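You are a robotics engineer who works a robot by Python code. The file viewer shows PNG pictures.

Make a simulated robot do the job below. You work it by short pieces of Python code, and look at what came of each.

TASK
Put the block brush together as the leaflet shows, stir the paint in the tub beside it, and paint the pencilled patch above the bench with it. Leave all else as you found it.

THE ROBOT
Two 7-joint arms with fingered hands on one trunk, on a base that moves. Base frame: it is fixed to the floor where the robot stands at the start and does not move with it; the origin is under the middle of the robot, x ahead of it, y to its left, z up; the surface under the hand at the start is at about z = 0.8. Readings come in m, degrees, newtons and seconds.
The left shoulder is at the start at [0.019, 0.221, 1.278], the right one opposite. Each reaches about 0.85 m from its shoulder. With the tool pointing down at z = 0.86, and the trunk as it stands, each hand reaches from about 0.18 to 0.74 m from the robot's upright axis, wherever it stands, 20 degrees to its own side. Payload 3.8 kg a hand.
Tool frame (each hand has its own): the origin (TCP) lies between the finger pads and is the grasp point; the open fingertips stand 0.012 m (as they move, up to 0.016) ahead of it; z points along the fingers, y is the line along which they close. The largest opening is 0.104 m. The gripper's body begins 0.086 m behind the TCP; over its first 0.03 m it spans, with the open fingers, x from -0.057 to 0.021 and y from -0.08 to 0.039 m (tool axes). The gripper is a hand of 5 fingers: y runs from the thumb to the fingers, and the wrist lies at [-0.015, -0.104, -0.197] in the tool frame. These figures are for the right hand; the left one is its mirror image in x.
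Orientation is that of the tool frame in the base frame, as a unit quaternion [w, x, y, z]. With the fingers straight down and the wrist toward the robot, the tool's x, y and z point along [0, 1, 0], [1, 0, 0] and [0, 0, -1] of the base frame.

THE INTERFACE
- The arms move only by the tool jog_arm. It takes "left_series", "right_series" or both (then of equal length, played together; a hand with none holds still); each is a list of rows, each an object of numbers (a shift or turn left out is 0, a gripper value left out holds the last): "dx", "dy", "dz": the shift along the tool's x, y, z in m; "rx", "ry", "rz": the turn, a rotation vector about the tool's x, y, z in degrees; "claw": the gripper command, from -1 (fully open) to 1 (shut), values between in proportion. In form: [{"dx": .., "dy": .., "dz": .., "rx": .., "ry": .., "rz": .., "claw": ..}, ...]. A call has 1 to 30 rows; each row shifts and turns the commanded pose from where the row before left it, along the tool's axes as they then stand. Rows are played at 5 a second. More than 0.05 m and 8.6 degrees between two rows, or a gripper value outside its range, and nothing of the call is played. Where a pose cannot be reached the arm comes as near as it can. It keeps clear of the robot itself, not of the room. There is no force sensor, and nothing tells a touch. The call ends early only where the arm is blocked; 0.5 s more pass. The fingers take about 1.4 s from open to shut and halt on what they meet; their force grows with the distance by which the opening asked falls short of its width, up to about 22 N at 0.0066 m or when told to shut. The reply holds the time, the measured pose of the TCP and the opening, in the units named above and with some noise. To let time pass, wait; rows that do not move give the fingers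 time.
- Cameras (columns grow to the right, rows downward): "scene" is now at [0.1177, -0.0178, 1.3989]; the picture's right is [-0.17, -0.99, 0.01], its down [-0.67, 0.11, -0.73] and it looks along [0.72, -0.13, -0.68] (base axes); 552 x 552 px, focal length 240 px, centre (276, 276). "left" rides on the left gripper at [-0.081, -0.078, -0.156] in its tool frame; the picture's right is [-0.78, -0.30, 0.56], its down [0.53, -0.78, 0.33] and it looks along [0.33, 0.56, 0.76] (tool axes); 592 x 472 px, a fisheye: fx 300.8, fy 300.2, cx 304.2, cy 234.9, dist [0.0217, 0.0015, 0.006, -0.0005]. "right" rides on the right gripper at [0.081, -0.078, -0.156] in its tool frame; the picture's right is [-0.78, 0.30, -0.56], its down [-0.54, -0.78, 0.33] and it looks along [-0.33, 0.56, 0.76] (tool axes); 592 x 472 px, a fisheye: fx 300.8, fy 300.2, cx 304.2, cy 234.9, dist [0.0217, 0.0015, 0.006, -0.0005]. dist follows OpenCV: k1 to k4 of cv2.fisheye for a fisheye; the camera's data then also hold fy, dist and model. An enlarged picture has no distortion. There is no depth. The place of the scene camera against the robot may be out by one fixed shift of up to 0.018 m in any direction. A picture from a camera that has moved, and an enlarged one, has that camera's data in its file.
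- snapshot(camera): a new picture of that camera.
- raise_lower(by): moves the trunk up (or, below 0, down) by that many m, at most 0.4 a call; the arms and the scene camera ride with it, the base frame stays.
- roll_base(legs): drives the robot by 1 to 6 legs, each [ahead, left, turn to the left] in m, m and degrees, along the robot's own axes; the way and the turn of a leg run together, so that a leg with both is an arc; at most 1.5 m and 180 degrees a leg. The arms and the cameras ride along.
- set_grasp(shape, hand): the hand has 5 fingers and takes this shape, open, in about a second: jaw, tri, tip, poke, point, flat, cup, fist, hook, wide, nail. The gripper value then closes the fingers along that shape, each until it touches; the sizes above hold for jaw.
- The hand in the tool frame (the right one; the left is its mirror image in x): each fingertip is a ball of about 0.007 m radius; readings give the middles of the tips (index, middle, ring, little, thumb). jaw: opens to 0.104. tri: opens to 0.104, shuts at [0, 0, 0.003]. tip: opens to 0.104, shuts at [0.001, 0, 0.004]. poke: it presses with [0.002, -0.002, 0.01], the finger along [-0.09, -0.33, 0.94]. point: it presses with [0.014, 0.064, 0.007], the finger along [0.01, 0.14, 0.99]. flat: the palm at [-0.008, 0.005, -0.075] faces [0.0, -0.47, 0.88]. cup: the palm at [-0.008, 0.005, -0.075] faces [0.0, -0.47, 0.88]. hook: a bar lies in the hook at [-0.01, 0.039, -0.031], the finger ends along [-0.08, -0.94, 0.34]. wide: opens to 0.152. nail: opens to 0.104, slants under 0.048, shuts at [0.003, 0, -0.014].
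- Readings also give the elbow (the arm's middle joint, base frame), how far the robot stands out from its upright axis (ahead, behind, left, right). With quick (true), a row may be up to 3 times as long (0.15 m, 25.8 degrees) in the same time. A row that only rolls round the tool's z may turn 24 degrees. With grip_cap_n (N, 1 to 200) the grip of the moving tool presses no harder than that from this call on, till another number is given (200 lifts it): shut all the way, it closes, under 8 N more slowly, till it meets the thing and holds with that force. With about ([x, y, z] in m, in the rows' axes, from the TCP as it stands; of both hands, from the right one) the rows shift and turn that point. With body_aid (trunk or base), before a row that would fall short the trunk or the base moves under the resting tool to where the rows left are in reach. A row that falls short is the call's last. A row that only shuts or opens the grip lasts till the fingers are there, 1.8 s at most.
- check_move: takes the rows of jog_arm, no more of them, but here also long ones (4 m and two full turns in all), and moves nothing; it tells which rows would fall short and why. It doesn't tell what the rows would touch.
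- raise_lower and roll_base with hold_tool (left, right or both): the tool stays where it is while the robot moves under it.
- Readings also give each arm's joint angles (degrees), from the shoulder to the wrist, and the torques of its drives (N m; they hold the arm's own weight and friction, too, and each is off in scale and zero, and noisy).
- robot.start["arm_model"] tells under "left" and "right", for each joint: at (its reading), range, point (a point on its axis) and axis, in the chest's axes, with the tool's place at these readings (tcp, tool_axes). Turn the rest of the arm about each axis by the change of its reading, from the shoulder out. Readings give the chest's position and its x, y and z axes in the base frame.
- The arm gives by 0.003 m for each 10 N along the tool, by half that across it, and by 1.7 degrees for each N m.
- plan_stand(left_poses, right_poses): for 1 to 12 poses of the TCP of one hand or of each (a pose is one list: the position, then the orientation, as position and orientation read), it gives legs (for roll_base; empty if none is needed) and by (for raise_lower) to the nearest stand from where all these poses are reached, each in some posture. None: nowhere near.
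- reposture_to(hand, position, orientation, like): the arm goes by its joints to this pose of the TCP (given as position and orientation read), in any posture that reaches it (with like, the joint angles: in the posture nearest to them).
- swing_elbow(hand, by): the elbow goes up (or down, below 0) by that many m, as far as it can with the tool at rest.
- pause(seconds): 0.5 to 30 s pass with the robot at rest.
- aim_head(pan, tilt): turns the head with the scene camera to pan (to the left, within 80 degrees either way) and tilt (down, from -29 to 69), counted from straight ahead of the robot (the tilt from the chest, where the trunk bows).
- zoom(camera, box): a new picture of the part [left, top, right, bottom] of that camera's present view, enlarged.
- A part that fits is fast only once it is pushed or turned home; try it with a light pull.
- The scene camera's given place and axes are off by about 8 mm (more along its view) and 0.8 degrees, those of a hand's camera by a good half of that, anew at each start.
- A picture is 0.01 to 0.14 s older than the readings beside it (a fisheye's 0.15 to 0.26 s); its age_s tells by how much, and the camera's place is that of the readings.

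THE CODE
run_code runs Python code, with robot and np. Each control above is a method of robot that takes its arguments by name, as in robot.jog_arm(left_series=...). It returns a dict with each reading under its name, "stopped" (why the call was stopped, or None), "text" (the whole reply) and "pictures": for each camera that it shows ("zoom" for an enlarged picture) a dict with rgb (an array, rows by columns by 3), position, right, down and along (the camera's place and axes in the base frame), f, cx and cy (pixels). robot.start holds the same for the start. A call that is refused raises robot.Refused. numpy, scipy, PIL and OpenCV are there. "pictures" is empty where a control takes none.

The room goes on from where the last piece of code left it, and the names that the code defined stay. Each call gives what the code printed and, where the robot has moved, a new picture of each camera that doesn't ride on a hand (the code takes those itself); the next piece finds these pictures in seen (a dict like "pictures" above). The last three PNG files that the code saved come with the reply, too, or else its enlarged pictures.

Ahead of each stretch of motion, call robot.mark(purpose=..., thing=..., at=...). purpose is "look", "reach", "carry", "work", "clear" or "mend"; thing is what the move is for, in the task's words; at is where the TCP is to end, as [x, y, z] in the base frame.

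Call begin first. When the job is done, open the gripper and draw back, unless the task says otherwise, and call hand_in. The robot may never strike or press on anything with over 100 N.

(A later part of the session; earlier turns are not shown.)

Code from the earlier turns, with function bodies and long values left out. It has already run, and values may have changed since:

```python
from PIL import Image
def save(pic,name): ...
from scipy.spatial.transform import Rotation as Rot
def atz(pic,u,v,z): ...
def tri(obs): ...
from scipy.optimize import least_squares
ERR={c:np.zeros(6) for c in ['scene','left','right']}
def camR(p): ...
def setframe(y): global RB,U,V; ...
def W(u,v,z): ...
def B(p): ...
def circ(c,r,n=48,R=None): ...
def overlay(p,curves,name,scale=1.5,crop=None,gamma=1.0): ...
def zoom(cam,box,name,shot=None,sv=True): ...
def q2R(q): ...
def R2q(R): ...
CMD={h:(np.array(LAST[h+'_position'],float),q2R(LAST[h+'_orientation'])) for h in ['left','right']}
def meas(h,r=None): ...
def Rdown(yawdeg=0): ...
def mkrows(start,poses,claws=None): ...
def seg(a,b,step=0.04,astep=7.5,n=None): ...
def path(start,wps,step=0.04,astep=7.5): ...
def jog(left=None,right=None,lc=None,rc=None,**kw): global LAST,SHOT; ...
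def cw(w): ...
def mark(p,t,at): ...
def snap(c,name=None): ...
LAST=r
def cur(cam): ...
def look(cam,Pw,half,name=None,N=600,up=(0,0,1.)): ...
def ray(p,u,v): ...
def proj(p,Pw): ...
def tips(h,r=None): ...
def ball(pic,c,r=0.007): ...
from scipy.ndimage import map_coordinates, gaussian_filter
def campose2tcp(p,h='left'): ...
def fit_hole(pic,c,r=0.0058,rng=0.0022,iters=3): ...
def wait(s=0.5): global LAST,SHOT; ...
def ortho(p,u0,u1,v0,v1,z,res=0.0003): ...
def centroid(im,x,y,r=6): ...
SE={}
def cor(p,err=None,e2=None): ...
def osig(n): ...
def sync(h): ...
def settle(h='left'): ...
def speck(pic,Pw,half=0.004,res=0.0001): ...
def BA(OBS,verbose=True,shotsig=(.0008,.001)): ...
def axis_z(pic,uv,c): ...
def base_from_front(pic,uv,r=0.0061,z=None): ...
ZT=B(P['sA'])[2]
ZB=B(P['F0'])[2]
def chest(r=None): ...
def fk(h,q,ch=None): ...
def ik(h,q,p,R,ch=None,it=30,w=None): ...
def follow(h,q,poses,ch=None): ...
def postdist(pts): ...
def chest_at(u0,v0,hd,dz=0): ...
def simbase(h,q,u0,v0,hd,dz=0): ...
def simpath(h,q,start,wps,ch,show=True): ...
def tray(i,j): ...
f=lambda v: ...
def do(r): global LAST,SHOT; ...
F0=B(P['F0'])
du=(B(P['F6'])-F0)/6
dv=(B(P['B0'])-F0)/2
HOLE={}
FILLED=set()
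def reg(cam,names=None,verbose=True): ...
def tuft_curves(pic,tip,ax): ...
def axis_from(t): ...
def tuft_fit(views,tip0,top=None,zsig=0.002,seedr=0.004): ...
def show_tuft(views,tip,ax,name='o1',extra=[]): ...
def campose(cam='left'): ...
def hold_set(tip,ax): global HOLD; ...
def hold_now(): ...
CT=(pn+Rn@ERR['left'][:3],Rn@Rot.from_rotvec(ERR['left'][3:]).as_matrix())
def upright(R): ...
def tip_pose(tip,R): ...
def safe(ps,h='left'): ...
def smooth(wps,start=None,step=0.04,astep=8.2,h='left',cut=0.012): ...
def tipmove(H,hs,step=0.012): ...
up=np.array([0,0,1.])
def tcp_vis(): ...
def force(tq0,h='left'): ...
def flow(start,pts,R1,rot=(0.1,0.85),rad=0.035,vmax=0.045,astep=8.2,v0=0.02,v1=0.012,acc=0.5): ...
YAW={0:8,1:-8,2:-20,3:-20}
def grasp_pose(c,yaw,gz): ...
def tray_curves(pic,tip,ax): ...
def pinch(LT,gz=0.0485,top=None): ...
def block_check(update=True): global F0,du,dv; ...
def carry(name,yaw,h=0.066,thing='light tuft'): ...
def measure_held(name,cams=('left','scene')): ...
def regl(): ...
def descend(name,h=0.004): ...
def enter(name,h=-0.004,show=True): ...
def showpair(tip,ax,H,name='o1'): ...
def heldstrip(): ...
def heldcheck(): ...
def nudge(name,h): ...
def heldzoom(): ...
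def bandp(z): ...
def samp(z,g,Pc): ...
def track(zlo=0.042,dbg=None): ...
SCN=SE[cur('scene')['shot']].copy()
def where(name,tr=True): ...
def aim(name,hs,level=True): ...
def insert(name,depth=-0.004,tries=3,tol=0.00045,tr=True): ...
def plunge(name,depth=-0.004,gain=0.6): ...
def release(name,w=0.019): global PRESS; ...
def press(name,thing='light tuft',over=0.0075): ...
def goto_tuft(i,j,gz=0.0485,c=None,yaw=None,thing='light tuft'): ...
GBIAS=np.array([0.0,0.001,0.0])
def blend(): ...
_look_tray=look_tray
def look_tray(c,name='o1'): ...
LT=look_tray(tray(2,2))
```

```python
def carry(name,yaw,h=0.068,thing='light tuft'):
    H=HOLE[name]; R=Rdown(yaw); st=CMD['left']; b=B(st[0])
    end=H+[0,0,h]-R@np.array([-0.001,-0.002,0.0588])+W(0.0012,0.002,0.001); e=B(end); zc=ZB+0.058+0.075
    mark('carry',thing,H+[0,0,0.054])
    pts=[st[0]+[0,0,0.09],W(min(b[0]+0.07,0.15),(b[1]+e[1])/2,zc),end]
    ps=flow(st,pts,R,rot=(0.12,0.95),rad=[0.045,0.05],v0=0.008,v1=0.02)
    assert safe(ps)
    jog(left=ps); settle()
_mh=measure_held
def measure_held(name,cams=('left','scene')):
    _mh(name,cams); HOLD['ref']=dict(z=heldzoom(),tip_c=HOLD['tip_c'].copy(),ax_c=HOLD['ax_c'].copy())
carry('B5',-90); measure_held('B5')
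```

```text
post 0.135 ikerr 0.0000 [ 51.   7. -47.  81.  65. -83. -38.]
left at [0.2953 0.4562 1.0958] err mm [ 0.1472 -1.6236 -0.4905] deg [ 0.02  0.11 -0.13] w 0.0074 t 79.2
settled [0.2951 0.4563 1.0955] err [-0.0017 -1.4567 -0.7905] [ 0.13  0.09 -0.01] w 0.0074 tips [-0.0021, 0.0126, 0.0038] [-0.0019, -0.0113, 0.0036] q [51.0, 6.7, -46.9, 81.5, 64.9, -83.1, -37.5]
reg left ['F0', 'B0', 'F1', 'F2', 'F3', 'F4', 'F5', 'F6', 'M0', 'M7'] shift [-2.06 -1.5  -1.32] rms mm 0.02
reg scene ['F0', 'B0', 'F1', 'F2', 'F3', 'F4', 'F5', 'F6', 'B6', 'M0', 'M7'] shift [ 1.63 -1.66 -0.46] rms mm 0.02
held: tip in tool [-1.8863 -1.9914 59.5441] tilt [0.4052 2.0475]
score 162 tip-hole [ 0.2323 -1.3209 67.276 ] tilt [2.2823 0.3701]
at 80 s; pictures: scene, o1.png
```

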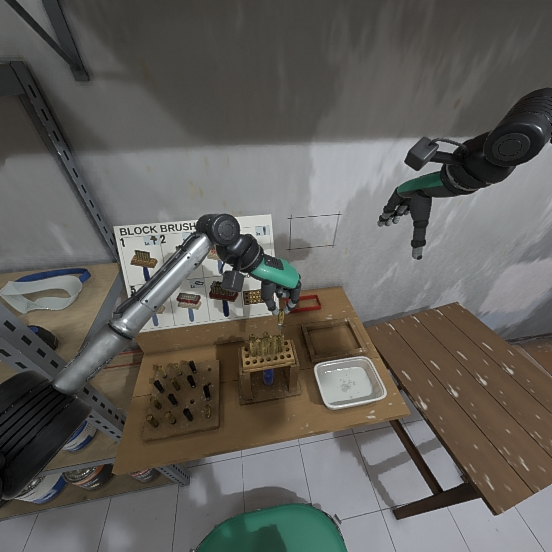

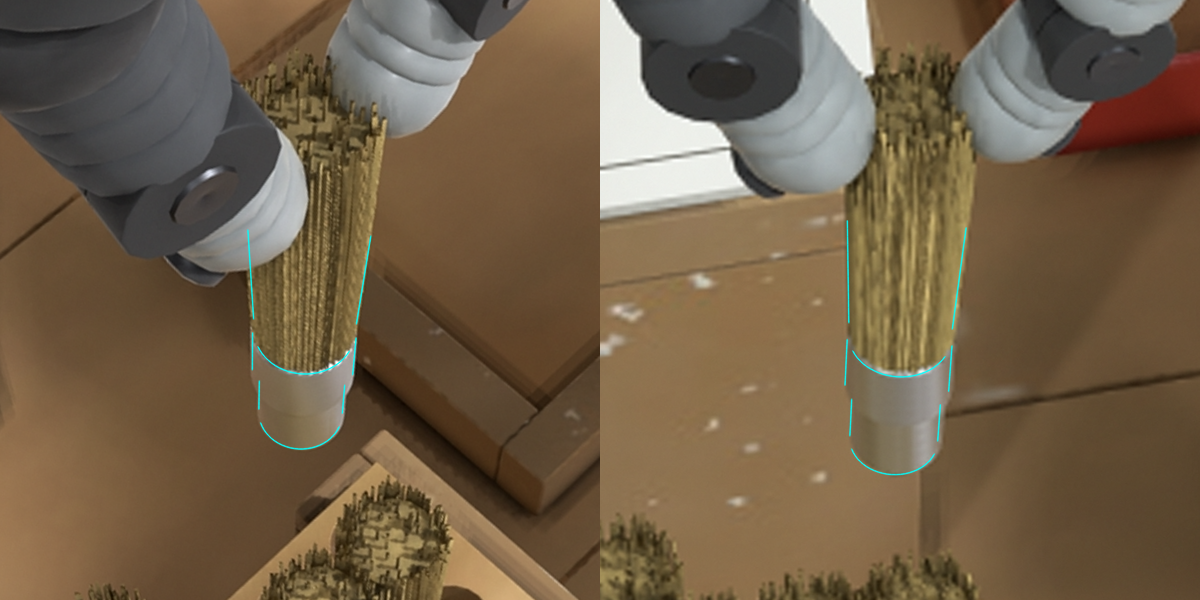

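```python
def put(name,depth=-0.004,tol=0.0011,hover=0.003,tr=True):
    aim(name,[0.063,0.040,0.016,hover]); d=where(name,tr)
    for k in range(2):
        if np.hypot(d[0],d[1])<tol: break
        tip,ax=hold_now(); p,R=CMD['left']; dd=HOLE[name]-tip
        if np.hypot(*B(ax)[:2])>np.radians(2): aim(name,[0.0022])
        else: jog(left=[(p+np.r_[dd[:2]*0.8,dd[2]+0.0022],R)]); settle()
        d=where(name,tr)
    if np.hypot(d[0],d[1])<tol:
        plunge(name,depth,0.7); d=where(name,tr)
    return d
d=put('B5')
if d[2]<-0.003: release('B5')
else: tip,ax=hold_now(); showpair(tip,ax,HOLE['B5'])
```

```text
left at [0.2926 0.4579 1.0306] err mm [ 0.0937 -0.8564 -1.467 ] deg [-0.29  0.28 -0.02] w 0.0074 t 81.1
settled [0.2927 0.458  1.0309] err [ 0.1307 -0.7635 -1.167 ] [-0.29  0.28 -0.02] w 0.0074 tips [-0.0021, 0.0126, 0.0038] [-0.0009, -0.0106, 0.0031] q [44.9, 7.8, -47.8, 78.2, 64.0, -75.8, -44.3]
reg left ['F0', 'B0', 'F1', 'F2', 'F3', 'F4', 'F5', 'F6', 'M0'] shift [-0.97 -0.71 -1.63] rms mm 0.02
track [ 0.36  0.02  0.03 -0.43  0.25  1.57] ncc [0.94 0.7 ] tip moved (tool) [0.66 0.45 0.04]
tip-hole [0.03 0.76 1.83] tilt [-0.39 -0.16]
left at [0.2926 0.457  1.025 ] err mm [ 0.0991 -1.1795 -1.2363] deg [-0.29  0.28 -0.02] w 0.0074 t 82.3
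settled [0.2927 0.4569 1.0252] err [ 0.155  -1.3094 -1.0363] [-0.29  0.28 -0.02] w 0.0074 tips [-0.0021, 0.0126, 0.0038] [-0.0009, -0.0106, 0.0031] q [44.4, 7.8, -48.0, 77.9, 63.9, -75.3, -44.7]
reg left ['F0', 'B0', 'F1', 'F2', 'F3', 'F4', 'F5', 'F6', 'M0', 'M7'] shift [-1.77 -0.52 -0.3 ] rms mm 0.02
track [ 0.38  0.11  0.05 -1.2   0.27  1.77] ncc [0.93 0.38] tip moved (tool) [0.69 1.3  0.08]
tip-hole [ 0.9   0.02 -3.64] tilt [-1.23 -0.13]
left at [0.2909 0.4568 1.0356] err mm [-1.5904 -1.3685 -1.158 ] deg [-0.17  0.26 -0.02] w 0.0165 t 84.6
settled [0.2909 0.4567 1.0352] err [-1.6274 -1.4614 -1.558 ] [-0.17  0.26 -0.02] w 0.0165 tips [-0.001, 0.0166, 0.005] [0.0002, -0.0179, 0.0027] q [45.1, 8.0, -47.6, 78.9, 64.1, -76.4, -43.8]
reg left ['F0', 'B0', 'F1', 'F2', 'F3', 'F4', 'F5', 'F6', 'M0', 'M7'] shift [-0.98 -1.   -0.01] rms mm 0.02
at 85 s; pictures: scene, o1.png
```

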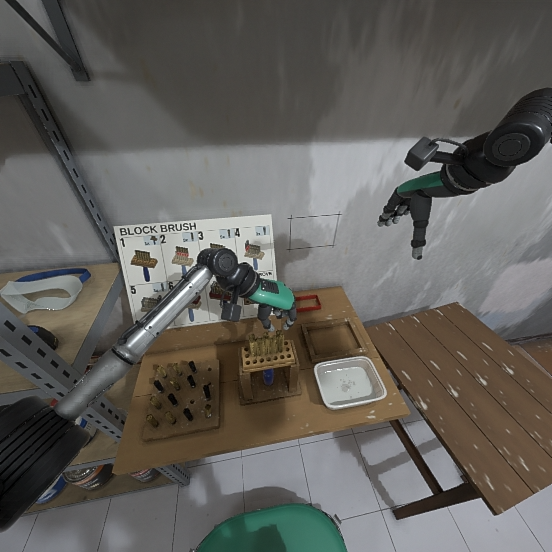

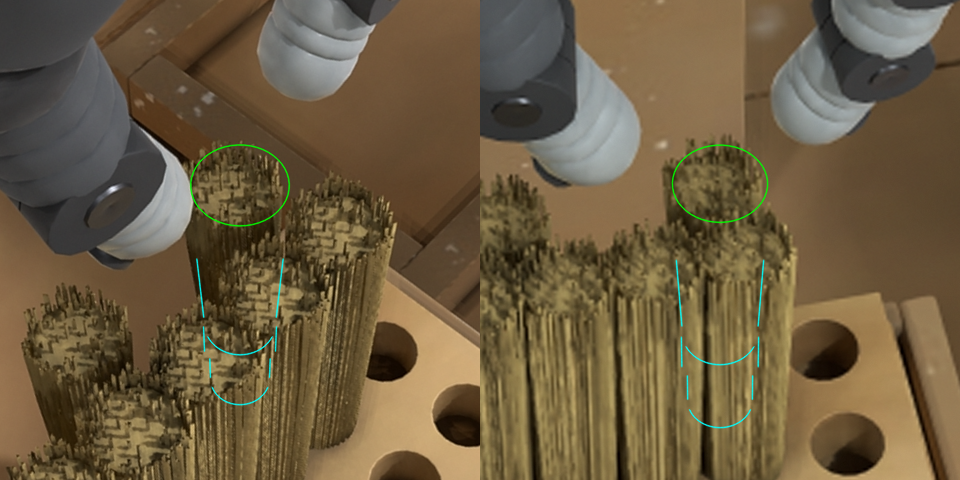

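```python
press('B5')
GBIAS=np.array([0.001,0.0005,0.0])
LT=goto_tuft(0,1,gz=0.050)
def pinch2(LT,gz=0.0485,top=None,c=None):
    gap=pinch(LT,gz,top)
    if not 0.0215<gap<0.0265: print('BAD GRIP'); settle(); look('left',LT[0]+[0,0,0.02],0.036,'o2',N=500); return False
    return True
ok=pinch2(LT,0.050)
if ok:
    jog(left=[CMD['left']],grip_cap_n=10); settle()
    blend(); v=look('left',W(*tray(0,1),ZT+0.03),0.036,'o2',N=500)
```

```text
left at [0.2941 0.4557 1.0274] err mm [ 0.2199 -1.2273  4.1962] deg [ 0.01 -0.01 -0.01] w 0.0 t 87.0
F [-0.4089  1.3083 -8.4479] tcp over hole [ 2.1783  0.8728 58.9095] [-0.0018, 0.0039, 0.0041] [-0.0002, -0.0058, 0.0028]
post 0.122 ikerr 0.0000 [ 14.  29. -30.  89.  18. -53.  23.]
left at [0.0107 0.4977 0.8736] err mm [-0.4546 -1.8392  1.0009] deg [ 0.1   0.06 -0.04] w 0.0211 t 90.5
settled [0.0106 0.4977 0.8737] err [-0.5475 -1.8023  1.1009] [ 0.04  0.16 -0.04] w 0.0211 tips [0.0003, 0.0187, 0.0034] [0.0002, -0.0206, 0.0035] q [12.7, 28.5, -29.2, 90.3, 17.5, -53.1, 22.2]
rim vs grid [-0.9048  0.4608] tilt [ 0.772  -0.7481] score 57 axis in tool [0.3012 0.2546] tcp z 50.90221674241824
corr [-1.0923  1.3119 -0.9022]
left at [0.0092 0.4999 0.8721] err mm [-0.8521 -0.9442  0.4032] deg [ 0.04  0.16 -0.04] w 0.0098 t 92.4
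gap 0.024399999999999998 [-0.0012  0.0131  0.0038] [ 0.0001 -0.0113  0.0026]
left at [0.0091 0.5    0.8721] err mm [-0.9081 -0.8143  0.4032] deg [ 0.04  0.16 -0.04] w 0.0094 t 93.2
settled [0.0091 0.5    0.8721] err [-0.9081 -0.8143  0.4032] [ 0.04  0.16 -0.04] w 0.0091 tips [-0.0009, 0.0115, 0.0039] [0.0001, -0.0113, 0.0026] q [12.9, 28.4, -29.3, 89.6, 17.7, -52.8, 22.0]
at 94 s; pictures: scene, o1.png, o2.png
```

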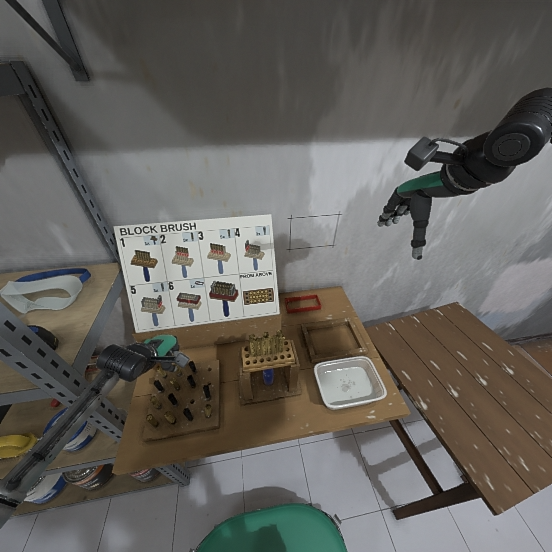

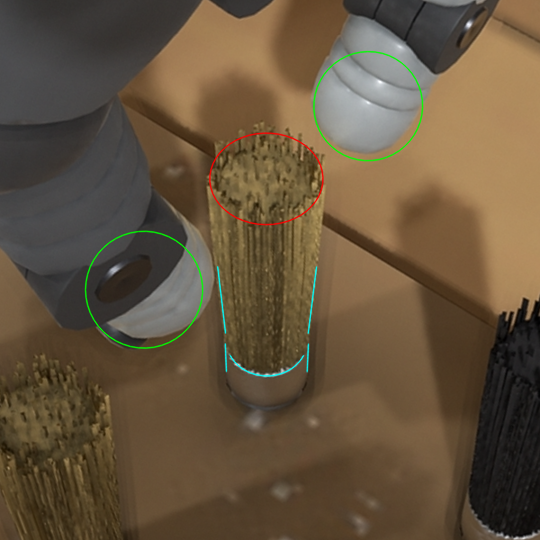

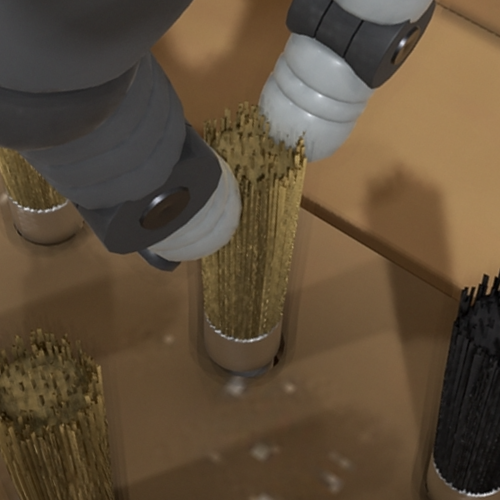

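```python
TL=0.060
def measure_held(name,cams=('left','scene'),tl=0.059):
    H=HOLE[name]
    for c_ in cams: reg(c_,[n for n in HOLE if n not in FILLED and n not in ('B1','B2','B3','B4','B5')])
    o,Rc=campose(); Rv=Rc@CT[1].T; tv=tcp_vis(); ft=np.array(LAST['left_fingertips']); mid=tv+Rv@((ft[0]+ft[4])/2)
    tip0=tv+Rv@np.array([-0.001,-0.002,tl])
    views=[look(c_,tip0+[0,0,0.024],0.034,N=520) for c_ in cams]
    tip,ax,sc_=tuft_fit(views,tip0,mid,zsig=0.0012 if len(cams)>1 else 0.0003); hold_set(tip,ax)
    print('score %.0f'%sc_,'tip-hole',B(tip-H)*1e3,'tilt',np.degrees(B(ax)[:2]))
    show_tuft(views,tip,ax,'o2'); HOLD['ref']=dict(z=heldzoom(),tip_c=HOLD['tip_c'].copy(),ax_c=HOLD['ax_c'].copy()); return sc_
carry('B2',-90,h=0.069); measure_held('B2',tl=0.0605)
```

```text
post 0.094 ikerr 0.0000 [ 49.  14. -45.  87.  69. -84. -39.]
left at [0.244  0.4572 1.096 ] err mm [-2.0164  0.0892 -1.2905] deg [-0.11  0.02 -0.13] w 0.0091 t 97.0
settled [0.2457 0.4561 1.0972] err [-0.3058 -1.0217 -0.0905] [ 0.22 -0.04 -0.26] w 0.0091 tips [-0.0009, 0.0115, 0.0039] [0.0001, -0.0113, 0.0026] q [49.0, 14.1, -44.7, 87.2, 68.7, -84.8, -39.5]
reg left ['F0', 'B0', 'F1', 'F2', 'F3', 'F4', 'F5', 'F6', 'M0'] shift [-0.65 -0.66 -1.42] rms mm 0.03
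reg scene ['F0', 'B0', 'F1', 'F2', 'F3', 'F4', 'F5', 'F6', 'B6', 'M0', 'M7'] shift [ 1.79 -1.74 -0.49] rms mm 0.03
held: tip in tool [-0.0482 -1.9528 59.5731] tilt [-0.6253  2.6979]
score 166 tip-hole [ 0.0576  0.9165 67.2233] tilt [ 2.8396 -0.7839]
at 98 s; pictures: scene, o2.png
```

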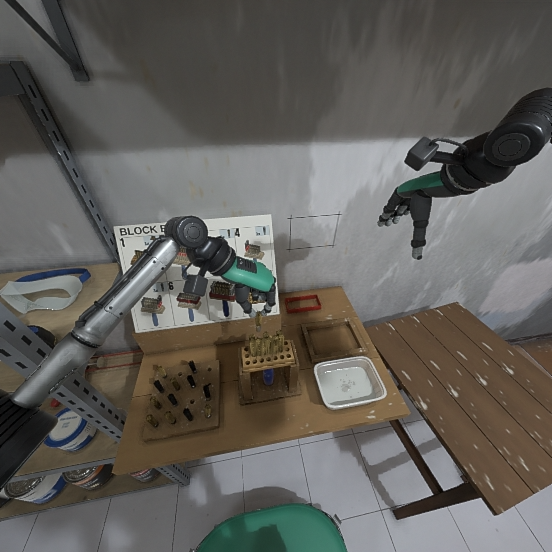

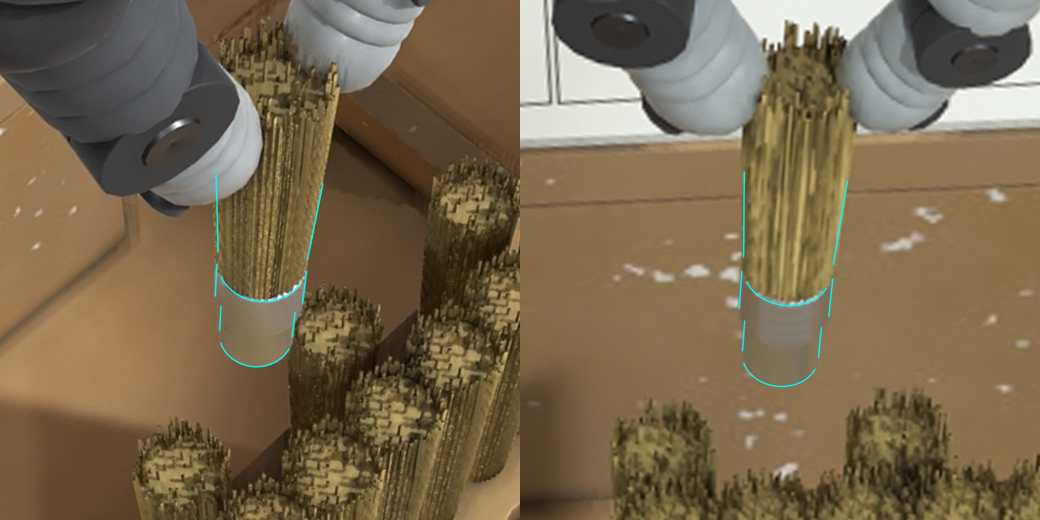

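```python
d=put('B2',depth=-0.0028,tol=0.0009)
tip,ax=hold_now(); showpair(tip,ax,HOLE['B2']); print('tcp',B(tcp_vis()-HOLE['B2'])*1e3)
```

```text
left at [0.2424 0.4558 1.0327] err mm [-0.5437 -1.2426 -0.3943] deg [-0.09  0.09 -0.13] w 0.0074 t 99.3
settled [0.2424 0.4557 1.0325] err [-0.5807 -1.3355 -0.5943] [-0.09  0.09 -0.13] w 0.0074 tips [-0.0026, 0.012, 0.0042] [0.0001, -0.0113, 0.0026] q [42.7, 14.9, -44.9, 83.4, 68.8, -78.1, -46.7]
reg left ['F0', 'B0', 'F1', 'F2', 'F3', 'F4', 'F5', 'F6', 'M0'] shift [-2.93 -0.9  -0.95] rms mm 0.02
track [-0.8  -0.37  0.06 -1.57  0.07  2.74] ncc [0.85 0.52] tip moved (tool) [-0.64  1.23  0.11]
tip-hole [ 1.29 -1.52  3.88] tilt [-1.72  0.12]
left at [0.2422 0.4566 1.031 ] err mm [ 0.2813 -1.6214 -0.4183] deg [-0.09  0.09 -0.13] w 0.0073 t 100.3
settled [0.2423 0.4567 1.0311] err [ 0.4111 -1.5654 -0.3183] [-0.09  0.09 -0.13] w 0.0078 tips [-0.0026, 0.012, 0.0042] [-0.0007, -0.0111, 0.0023] q [42.7, 14.8, -44.9, 82.9, 68.9, -78.0, -47.1]
reg left ['F0', 'B0', 'F1', 'F2', 'F3', 'F4', 'F5', 'F6', 'M0'] shift [-0.35 -0.57 -0.01] rms mm 0.02
track [-0.9  -0.37  0.05 -1.62 -0.06  2.44] ncc [0.86 0.72] tip moved (tool) [-0.88  1.27  0.1 ]
tip-hole [ 0.46 -0.32  2.76] tilt [-1.69  0.25]
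left at [0.2405 0.4575 1.0302] err mm [-1.0863 -0.9554  4.3387] deg [ 0.02  0.07 -0.13] w 0.0082 t 101.4
settled [0.2405 0.4577 1.0302] err [-1.1053 -0.7326  4.3387] [ 0.04  0.18 -0.13] w 0.0083 tips [-0.0026, 0.012, 0.0042] [-0.0007, -0.0111, 0.0023] q [42.8, 14.7, -44.9, 82.6, 68.8, -77.9, -47.3]
reg left ['F0', 'B0', 'F1', 'F2', 'F3', 'F4', 'F5', 'F6', 'M0', 'M7'] shift [-0.9  -0.63 -0.41] rms mm 0.05
track [-1.32 -0.12  0.07 -1.07 -0.01 -0.74] ncc [0.93 0.72] tip moved (tool) [-1.35  0.94  0.11]
tip-hole [ 0.16 -0.19  1.95] tilt [-1.1   0.25]
tcp [-1.6298  2.0876 61.5903]
at 102 s; pictures: scene, o1.png
```

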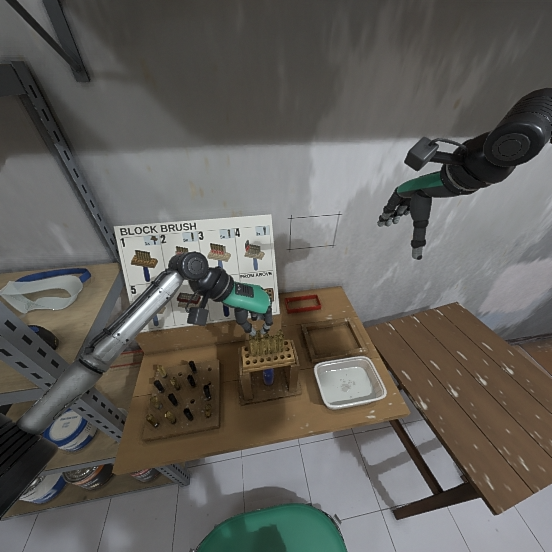

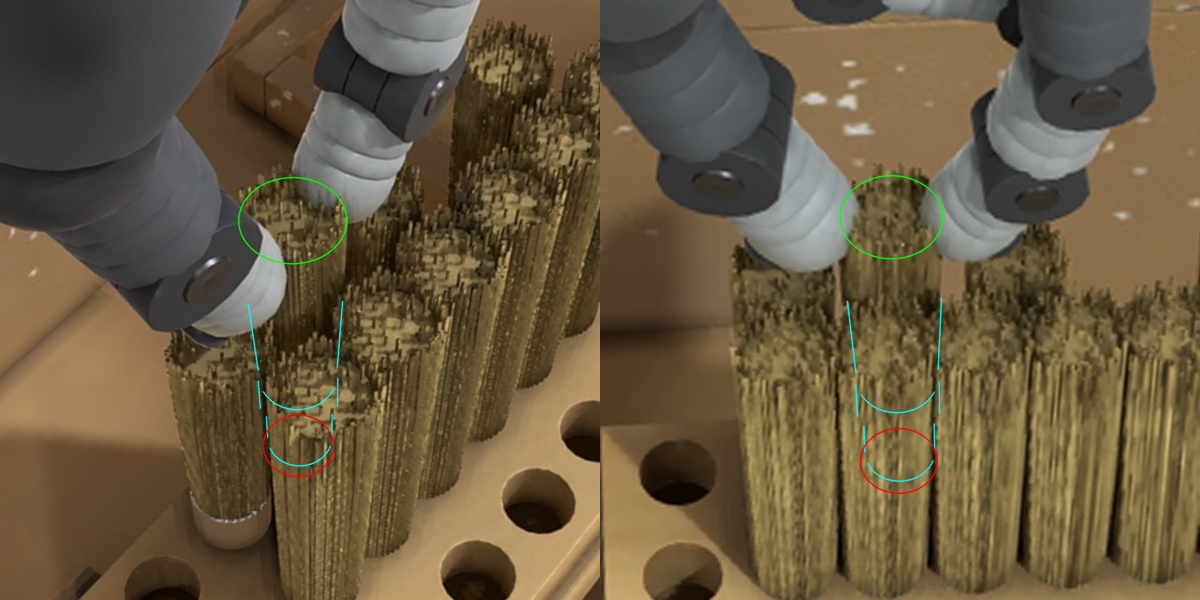

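```python
H=HOLE['B2']; reg('scene',[n for n in HOLE if n[0]!='B'])
o,Rc=campose(); Rv=Rc@CT[1].T; t=tcp_vis()+np.array(LAST['left_fingertips'])@Rv.T
print('balls',B(t[0]-H)*1e3,B(t[4]-H)*1e3,'F',LAST['left_joint torques'])
views=[look(c_,H+W(-0.008,0,0.053),0.022) for c_ in ('left','scene')]
Image.fromarray(np.concatenate([overlay(v,[ball(v,t[0]),ball(v,t[4]),(circ(HOLE['B1']+[0,0,0.0495],0.0055),(255,0,0)),(circ(HOLE['B3']+[0,0,0.0495],0.0055),(255,0,0))],None,scale=1,gamma=0.8) for v in views],1)).save('o1.png')
```

```text
reg scene ['F0', 'F1', 'F2', 'F3', 'F4', 'F5', 'F6', 'M0', 'M7'] shift [ 1.55 -1.69 -0.37] rms mm 0.02
balls [10.5401 -0.6322 57.9991] [-12.6129   1.4073  58.78  ] F [13.45, -1.2, 3.86, 3.8, 0.11, 0.33, -0.37]
at 102 s; pictures: o1.png
```

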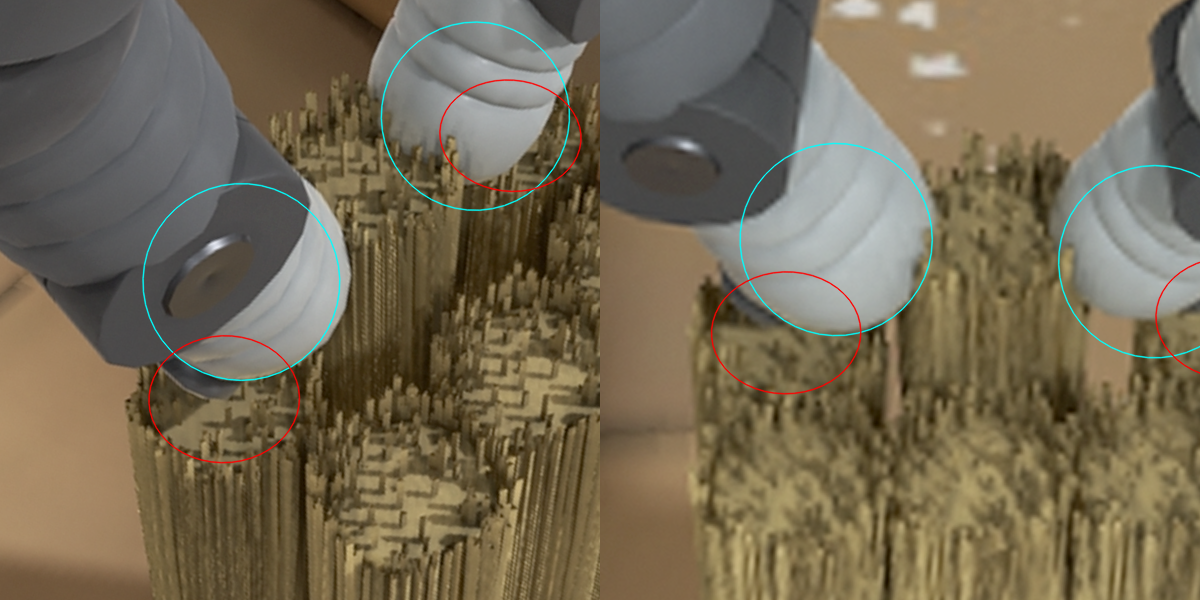

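```python
s=snap('right'); print(proj(cor(s),[H+[0,0,0.055]]))
v3=look('right',H+W(0.005,0,0.053),0.025)
v2=look('scene',H+W(0.012,0,0.053),0.022)
Image.fromarray(np.concatenate([overlay(v,[ball(v,t[0]),ball(v,t[4]),(circ(HOLE['B1']+[0,0,0.0495],0.0055),(255,0,0)),(circ(HOLE['B3']+[0,0,0.0495],0.0055),(255,0,0))],None,scale=1,gamma=0.8) for v in (v3,v2)],1)).save('o1.png')
pt,e_=tri([(cor(views[0]),207,398),(cor(views[1]),172,326)]); print(B(pt-H)*1e3,e_)
```

```text
[[  9.01   207.7451]]
[-17.3302   0.518   49.4925] [0.00014844030862728823, 0.00014844030862730075]
at 102 s; pictures: o1.png
```

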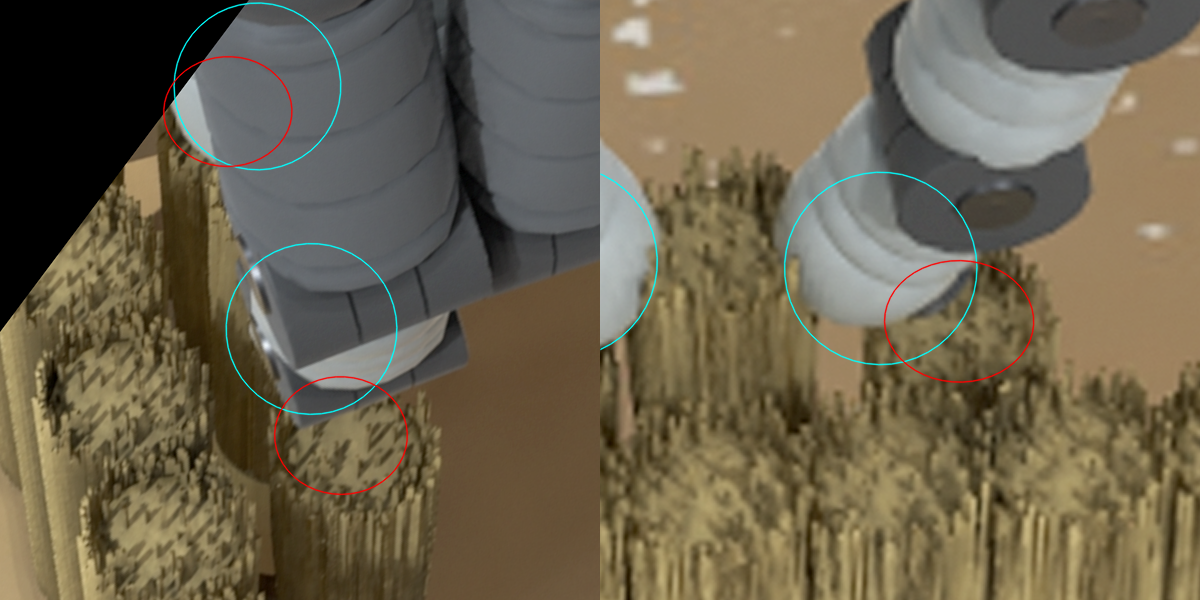

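```python
mark('carry','light tuft',meas('left')[0])
jog(left=[CMD['left']],lc=[cw(0.016)]); settle(); regl()
s=cur('scene'); SE.setdefault(s['shot'],SCN.copy())
views=[look(c_,H+[0,0,0.035],0.036) for c_ in ('left','scene')]
show_tuft(views,H-[0,0,0.0103],up,extra=[(circ(H+[0,0,0.0495],0.007),(0,255,0))])
```

```text
left at [0.2423 0.4569 1.0298] err mm [ 0.7161 -1.5647  3.9387] deg [ 0.02  0.07 -0.13] w 0.0183 t 103.3
settled [0.243  0.4563 1.0295] err [ 1.4415 -2.1761  3.6387] [-0.02 -0.16 -0.24] w 0.0126 tips [-0.0005, 0.0134, 0.0041] [-0.0009, -0.0108, 0.0019] q [42.6, 14.8, -44.9, 82.8, 68.9, -77.8, -47.4]
left no holes
at 104 s; pictures: scene, o1.png
```

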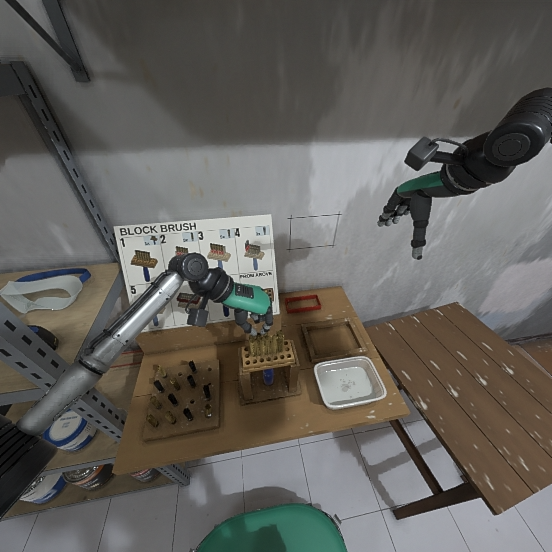

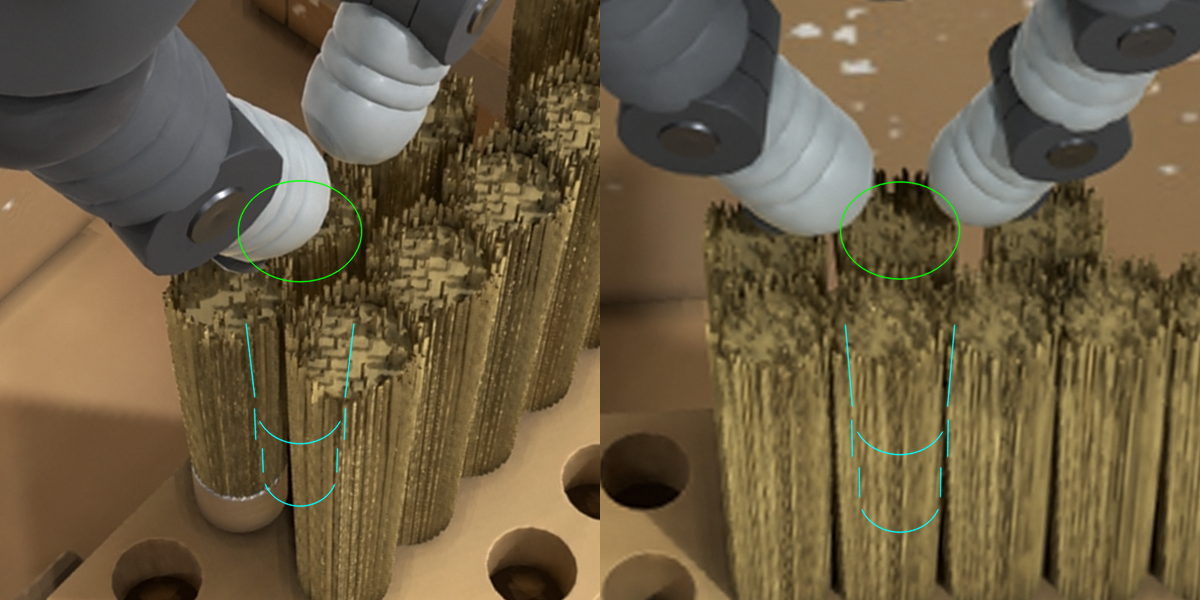

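```python
_reg=reg
def reg(cam,names=None,verbose=True):
    s=cur(cam); SE[s['shot']]=np.zeros(6)
    v=look(cam,RB@(F0+3*du+dv),0.068,N=760); names=names or [n for n in HOLE if n not in FILLED]
    g=gaussian_filter(np.log(v['rgb'].astype(float).mean(2)+10),1.2); q=cor(v)
    def sc(o):
        t=0
        for n in names:
            a=proj(q,circ(HOLE[n]+o,0.0049,16)); b=proj(q,circ(HOLE[n]+o,0.0066,16))
            t+=np.tanh((map_coordinates(g,[b[:,1],b[:,0]],order=1,mode='nearest')-map_coordinates(g,[a[:,1],a[:,0]],order=1,mode='nearest'))/0.3).sum()
        return t
    o=max((W(a,b,0) for a in np.arange(-6,6.1,1)*1e-3 for b in np.arange(-6,6.1,1)*1e-3),key=sc)
    SE[s['shot']]=np.r_[-camR(v).T@o,0,0,0]
    for it in range(2):
        obs=[]
        for n in names:
            uv0=proj(cor(v),HOLE[n])[0]
            if not (25<uv0[0]<735 and 25<uv0[1]<735): continue
            c,rr,inl,uv=fit_hole(v,HOLE[n],r=0.00572,rng=0.0016 if it==0 else 0.0010,iters=2)
            if inl>0.68 and abs(rr-0.0057)<0.0003: obs.append((n,uv))
        if not obs: print(cam,'NO HOLES'); SE[s['shot']]=np.zeros(6); return None
        Pw=np.array([HOLE[n] for n,_ in obs]); uv=np.array([u for _,u in obs]); sc_=np.linalg.norm(Pw.mean(0)-v['position'])/v['f']
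        def f(x): return np.concatenate([((proj(cor(v,ERR[cam]+np.r_[x[:3]*1e-3,x[3:]*1e-3]),Pw)-uv)*sc_/0.00012).ravel(),x[:3]/1.2,x[3:]/1.2])
        r=least_squares(f,np.zeros(6),loss='soft_l1'); SE[s['shot']]=r.x*1e-3
    if verbose: print('reg',cam,len(obs),'shift',B(camR(v)@r.x[:3]).round(2),'rms mm %.2f'%(np.sqrt(np.mean(r.fun[:-6]**2))*0.12))
    return v
block_check(); regl()
NAIL=lambda w:np.array([-0.001,-(w/2+0.008)-0.0047,0.0117])
def press_thumb(name,w=0.016,thing='light tuft',yaw=-90,over=0.0055):
    H=HOLE[name]; p,R=CMD['left']; e=np.r_[(p-tcp_vis())[:2],0.0005]
    R2=Rdown(yaw)@Rot.from_euler('x',-5,degrees=True).as_matrix()
    top=H+[0,0,0.0495]+e-R2@NAIL(w); mark('work',thing,top)
    ps=[(np.r_[p[:2],top[2]+0.007],R),(top+[0,0,0.007],R2),(top+[0,0,0.001],R2)]
    jog(left=ps+[(top-[0,0,0.0025],R2),(top-[0,0,over],R2),(top-[0,0,over],R2)])
    FILLED.add(name)
press_thumb('B2'); settle(); regl()
o,Rc=campose(); Rv=Rc@CT[1].T; print('nail',B(tcp_vis()+Rv@(np.array(LAST['left_fingertips'][4])+[0,-0.0047,0.0093])-H)*1e3,LAST['left_joint torques'])
views=[look(c_,H+[0,0,0.05],0.03,N=480) for c_ in ('left','scene')]
show_tuft(views,H-[0,0,0.0103],up,extra=[(circ(H+[0,0,0.0495],0.007),(0,255,0))])
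```

```text
block shift [0.5349 0.027  0.    ] yaw 0.00425842867095577 res 0.08165279138226678 11
reg left 10 shift [-3.9  -0.26 -1.57] rms mm 0.07
left at [0.2642 0.4561 1.0306] err mm [ 0.2327 -2.0112  4.1499] deg [ 0.12  0.08 -0.23] w 0.0155 t 105.1
settled [0.2641 0.4562 1.0306] err [ 0.1767 -1.8814  4.1499] [ 0.16  0.3  -0.23] w 0.0156 tips [0.0005, 0.0151, 0.0042] [-0.0006, -0.0154, 0.0036] q [42.4, 12.6, -45.3, 81.9, 68.1, -75.6, -47.3]
reg left 10 shift [-0.1   0.22 -1.07] rms mm 0.02
nail [ 1.9414  0.3143 47.8485] [13.27, -1.32, 4.36, 3.45, -0.09, 0.36, -0.43]
at 106 s; pictures: scene, o1.png
```

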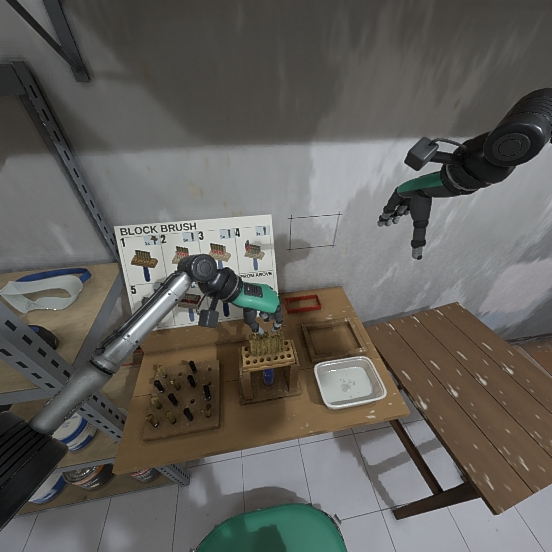

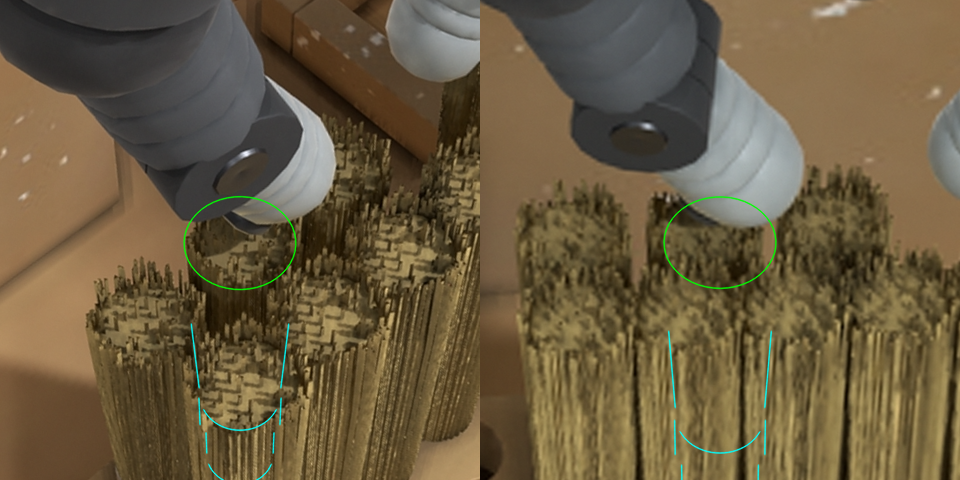

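```python
def firm(c,cap=10):
    jog(left=[CMD['left']],grip_cap_n=cap)
    ft=np.array(LAST['left_fingertips']); gap=ft[0,1]-ft[4,1]; print('gap',gap); return 0.021<gap<0.0265
GBIAS=np.array([0.0005,0.001,0.0])
LT=goto_tuft(1,1,gz=0.050)
if pinch2(LT,0.050) and firm(tray(1,1)):
    carry('B4',-90,h=0.069); measure_held('B4',tl=0.060)
```

```text
post 0.137 ikerr 0.0000 [  6.  32. -28.  98.  15. -54.  26.]
left at [0.0097 0.4568 0.8729] err mm [-0.6609 -1.1386  0.3009] deg [ 0.14  0.21 -0.37] w 0.0209 t 109.0
settled [0.0098 0.4566 0.8731] err [-0.512  -1.3055  0.5009] [ 0.14  0.21 -0.37] w 0.0209 tips [0.0002, 0.0172, 0.0039] [0.0004, -0.0198, 0.003] q [4.7, 31.6, -27.3, 99.3, 15.2, -53.8, 24.9]
rim vs grid [-0.2433  0.2128] tilt [ 0.0969 -0.0793] score 65 axis in tool [-0.9413 -0.1859] tcp z 50.49578891265072
corr [ 0.2289  0.7182 -0.4958]
left at [0.01   0.4581 0.8727] err mm [-0.5582 -0.4821  0.5967] deg [ 0.14  0.21 -0.37] w 0.0078 t 111.0
gap 0.0229 [-0.0007  0.0103  0.0038] [ 0.     -0.0126  0.0029]
left at [0.0102 0.4576 0.8731] err mm [-0.4273 -0.9646  0.9967] deg [ 0.2   0.12 -0.37] w 0.0039 t 112.3
gap 0.023
post 0.112 ikerr 0.0000 [ 51.   9. -47.  83.  67. -83. -38.]
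left at [0.2804 0.4566 1.0966] err mm [ 1.1151 -0.996  -0.6905] deg [-0.09  0.13 -0.13] w 0.0033 t 115.6
settled [0.2803 0.4566 1.0965] err [ 1.0222 -0.9591 -0.7905] [-0.09  0.13 -0.13] w 0.0033 tips [-0.0006, 0.0111, 0.0049] [-0.0013, -0.0111, 0.0037] q [50.6, 9.3, -46.5, 83.5, 66.6, -83.5, -37.8]
reg left 10 shift [-1.34 -1.29 -0.68] rms mm 0.02
reg scene 11 shift [ 2.12 -2.05 -0.46] rms mm 0.03
held: tip in tool [-2.0891 -2.0828 62.2415] tilt [0.5078 1.8831]
score 154 tip-hole [ 0.6172 -2.2556 64.7748] tilt [1.8901 0.5798]
at 116 s; pictures: scene, o1.png, o2.png
```

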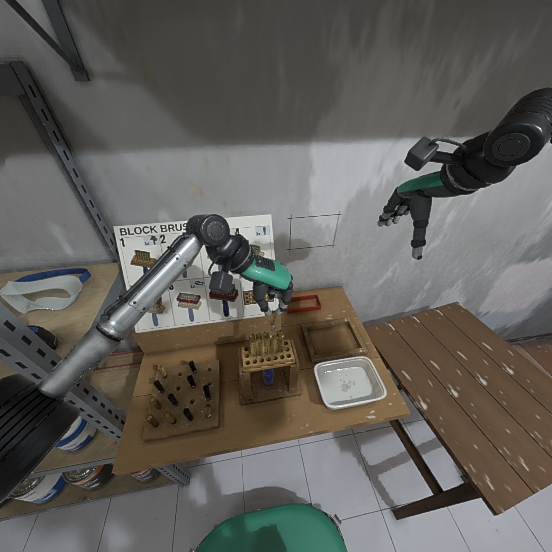

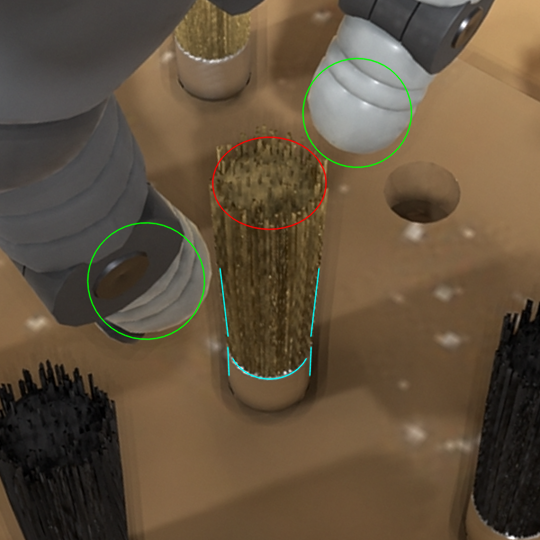

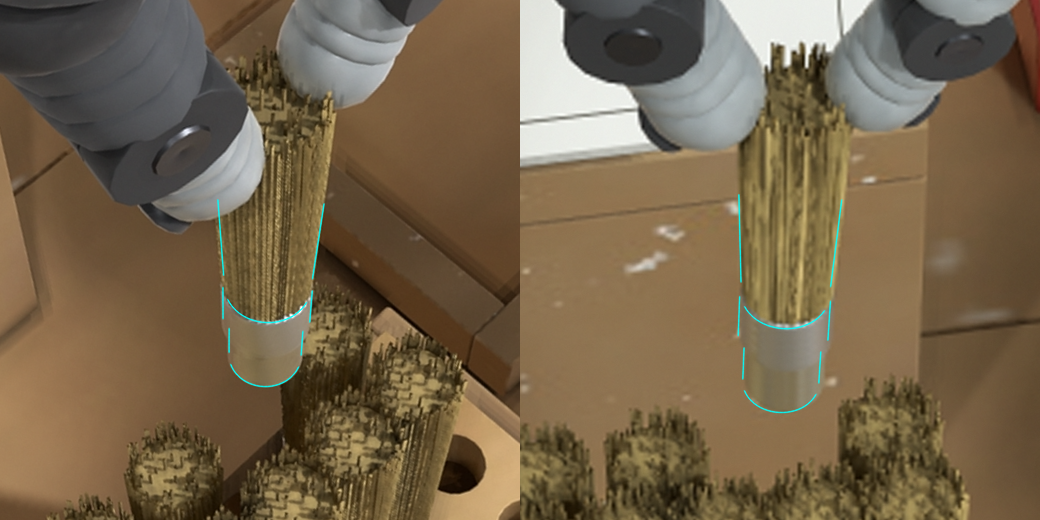

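```python
d=put('B4',depth=-0.0016,tol=0.0009)
tip,ax=hold_now(); showpair(tip,ax,HOLE['B4']); print('tcp',B(tcp_vis()-HOLE['B4'])*1e3)
```

```text
left at [0.2749 0.4581 1.0354] err mm [-1.7317 -1.0723 -0.1695] deg [-0.07  0.28 -0.01] w 0.0033 t 117.9
settled [0.2751 0.4582 1.0355] err [-1.5089 -1.0533 -0.0695] [-0.07  0.28 -0.01] w 0.0033 tips [-0.0006, 0.0111, 0.0049] [-0.0013, -0.0111, 0.0037] q [44.8, 10.6, -47.5, 80.9, 65.2, -76.6, -44.2]
reg left 10 shift [-0.73 -0.93 -0.13] rms mm 0.03
track [-0.01  0.01  0.02 -0.21  0.11 -0.05] ncc [0.97 0.82] tip moved (tool) [0.1  0.22 0.03]
tip-hole [-1.16  0.62  3.48] tilt [ 0.02 -0.23]
left at [0.2766 0.4573 1.0349] err mm [-0.9277 -1.3722  0.6125] deg [-0.05  0.39 -0.01] w 0.0033 t 119.0
settled [0.2767 0.4574 1.0347] err [-0.8907 -1.2792  0.4125] [-0.07  0.28 -0.01] w 0.0033 tips [-0.0006, 0.0111, 0.0049] [-0.0013, -0.0111, 0.0037] q [44.7, 10.5, -47.6, 80.9, 65.1, -76.5, -44.1]
reg left 10 shift [ 0.95 -1.96 -0.8 ] rms mm 0.02
track [ 0.01  0.07  0.04 -0.71  0.1   0.15] ncc [0.97 0.59] tip moved (tool) [0.11 0.77 0.06]
tip-hole [ 0.51 -0.26  2.72] tilt [-0.51 -0.23]
left at [0.2768 0.457  1.03  ] err mm [-0.3998 -1.943   0.0288] deg [-0.07  0.28 -0.01] w 0.0033 t 120.1
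settled [0.2767 0.4569 1.03  ] err [-0.5297 -1.9989  0.0288] [-0.05  0.39 -0.01] w 0.0033 tips [-0.0006, 0.0111, 0.0049] [-0.0013, -0.0111, 0.0037] q [44.5, 10.4, -47.7, 80.5, 65.0, -76.2, -44.5]
reg left 9 shift [-1.11 -0.58  0.17] rms mm 0.02
track [ 0.04  0.09  0.09 -0.37  0.26 -0.16] ncc [0.97 0.35] tip moved (tool) [0.29 0.46 0.1 ]
tip-hole [ 0.24  0.15 -0.31] tilt [-0.06 -0.4 ]
tcp [ 0.1653  1.2573 62.0722]
at 121 s; pictures: scene, o1.png
```

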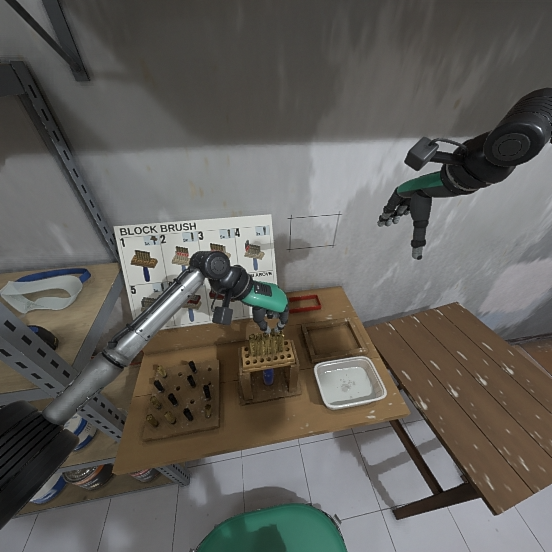

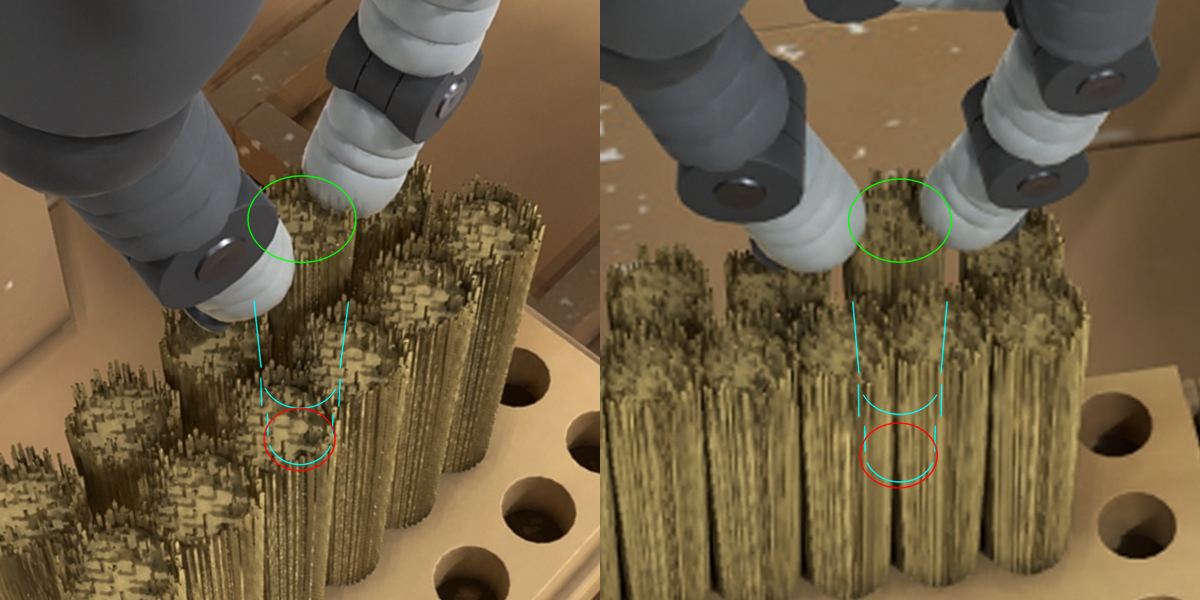

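```python
def drop(name,w=0.016):
    H=HOLE[name]
    jog(left=[CMD['left']],lc=[cw(w)]); settle(); regl()
    s=cur('scene'); SE.setdefault(s['shot'],SCN.copy())
    views=[look(c_,H+[0,0,0.035],0.036,N=480) for c_ in ('left','scene')]
    show_tuft(views,H-[0,0,0.0103],up,extra=[(circ(H+[0,0,0.0495],0.007),(0,255,0))])
drop('B4'); block_check();
```

```text
left at [0.2771 0.4578 1.0309] err mm [-0.0672 -1.1067  0.9288] deg [-0.05  0.39 -0.01] w 0.0193 t 122.1
settled [0.2773 0.458  1.031 ] err [ 0.1366 -0.8649  1.0288] [-0.05  0.39 -0.01] w 0.0179 tips [0.0, 0.016, 0.0038] [0.0002, -0.0159, 0.0034] q [44.5, 10.4, -47.8, 80.5, 65.0, -76.2, -44.5]
reg left 10 shift [-1.29 -0.5   0.22] rms mm 0.02
block shift [-0.4291  0.204   0.    ] yaw -0.00246785771617458 res 0.07470988184522798 11
at 123 s; pictures: scene, o1.png
```

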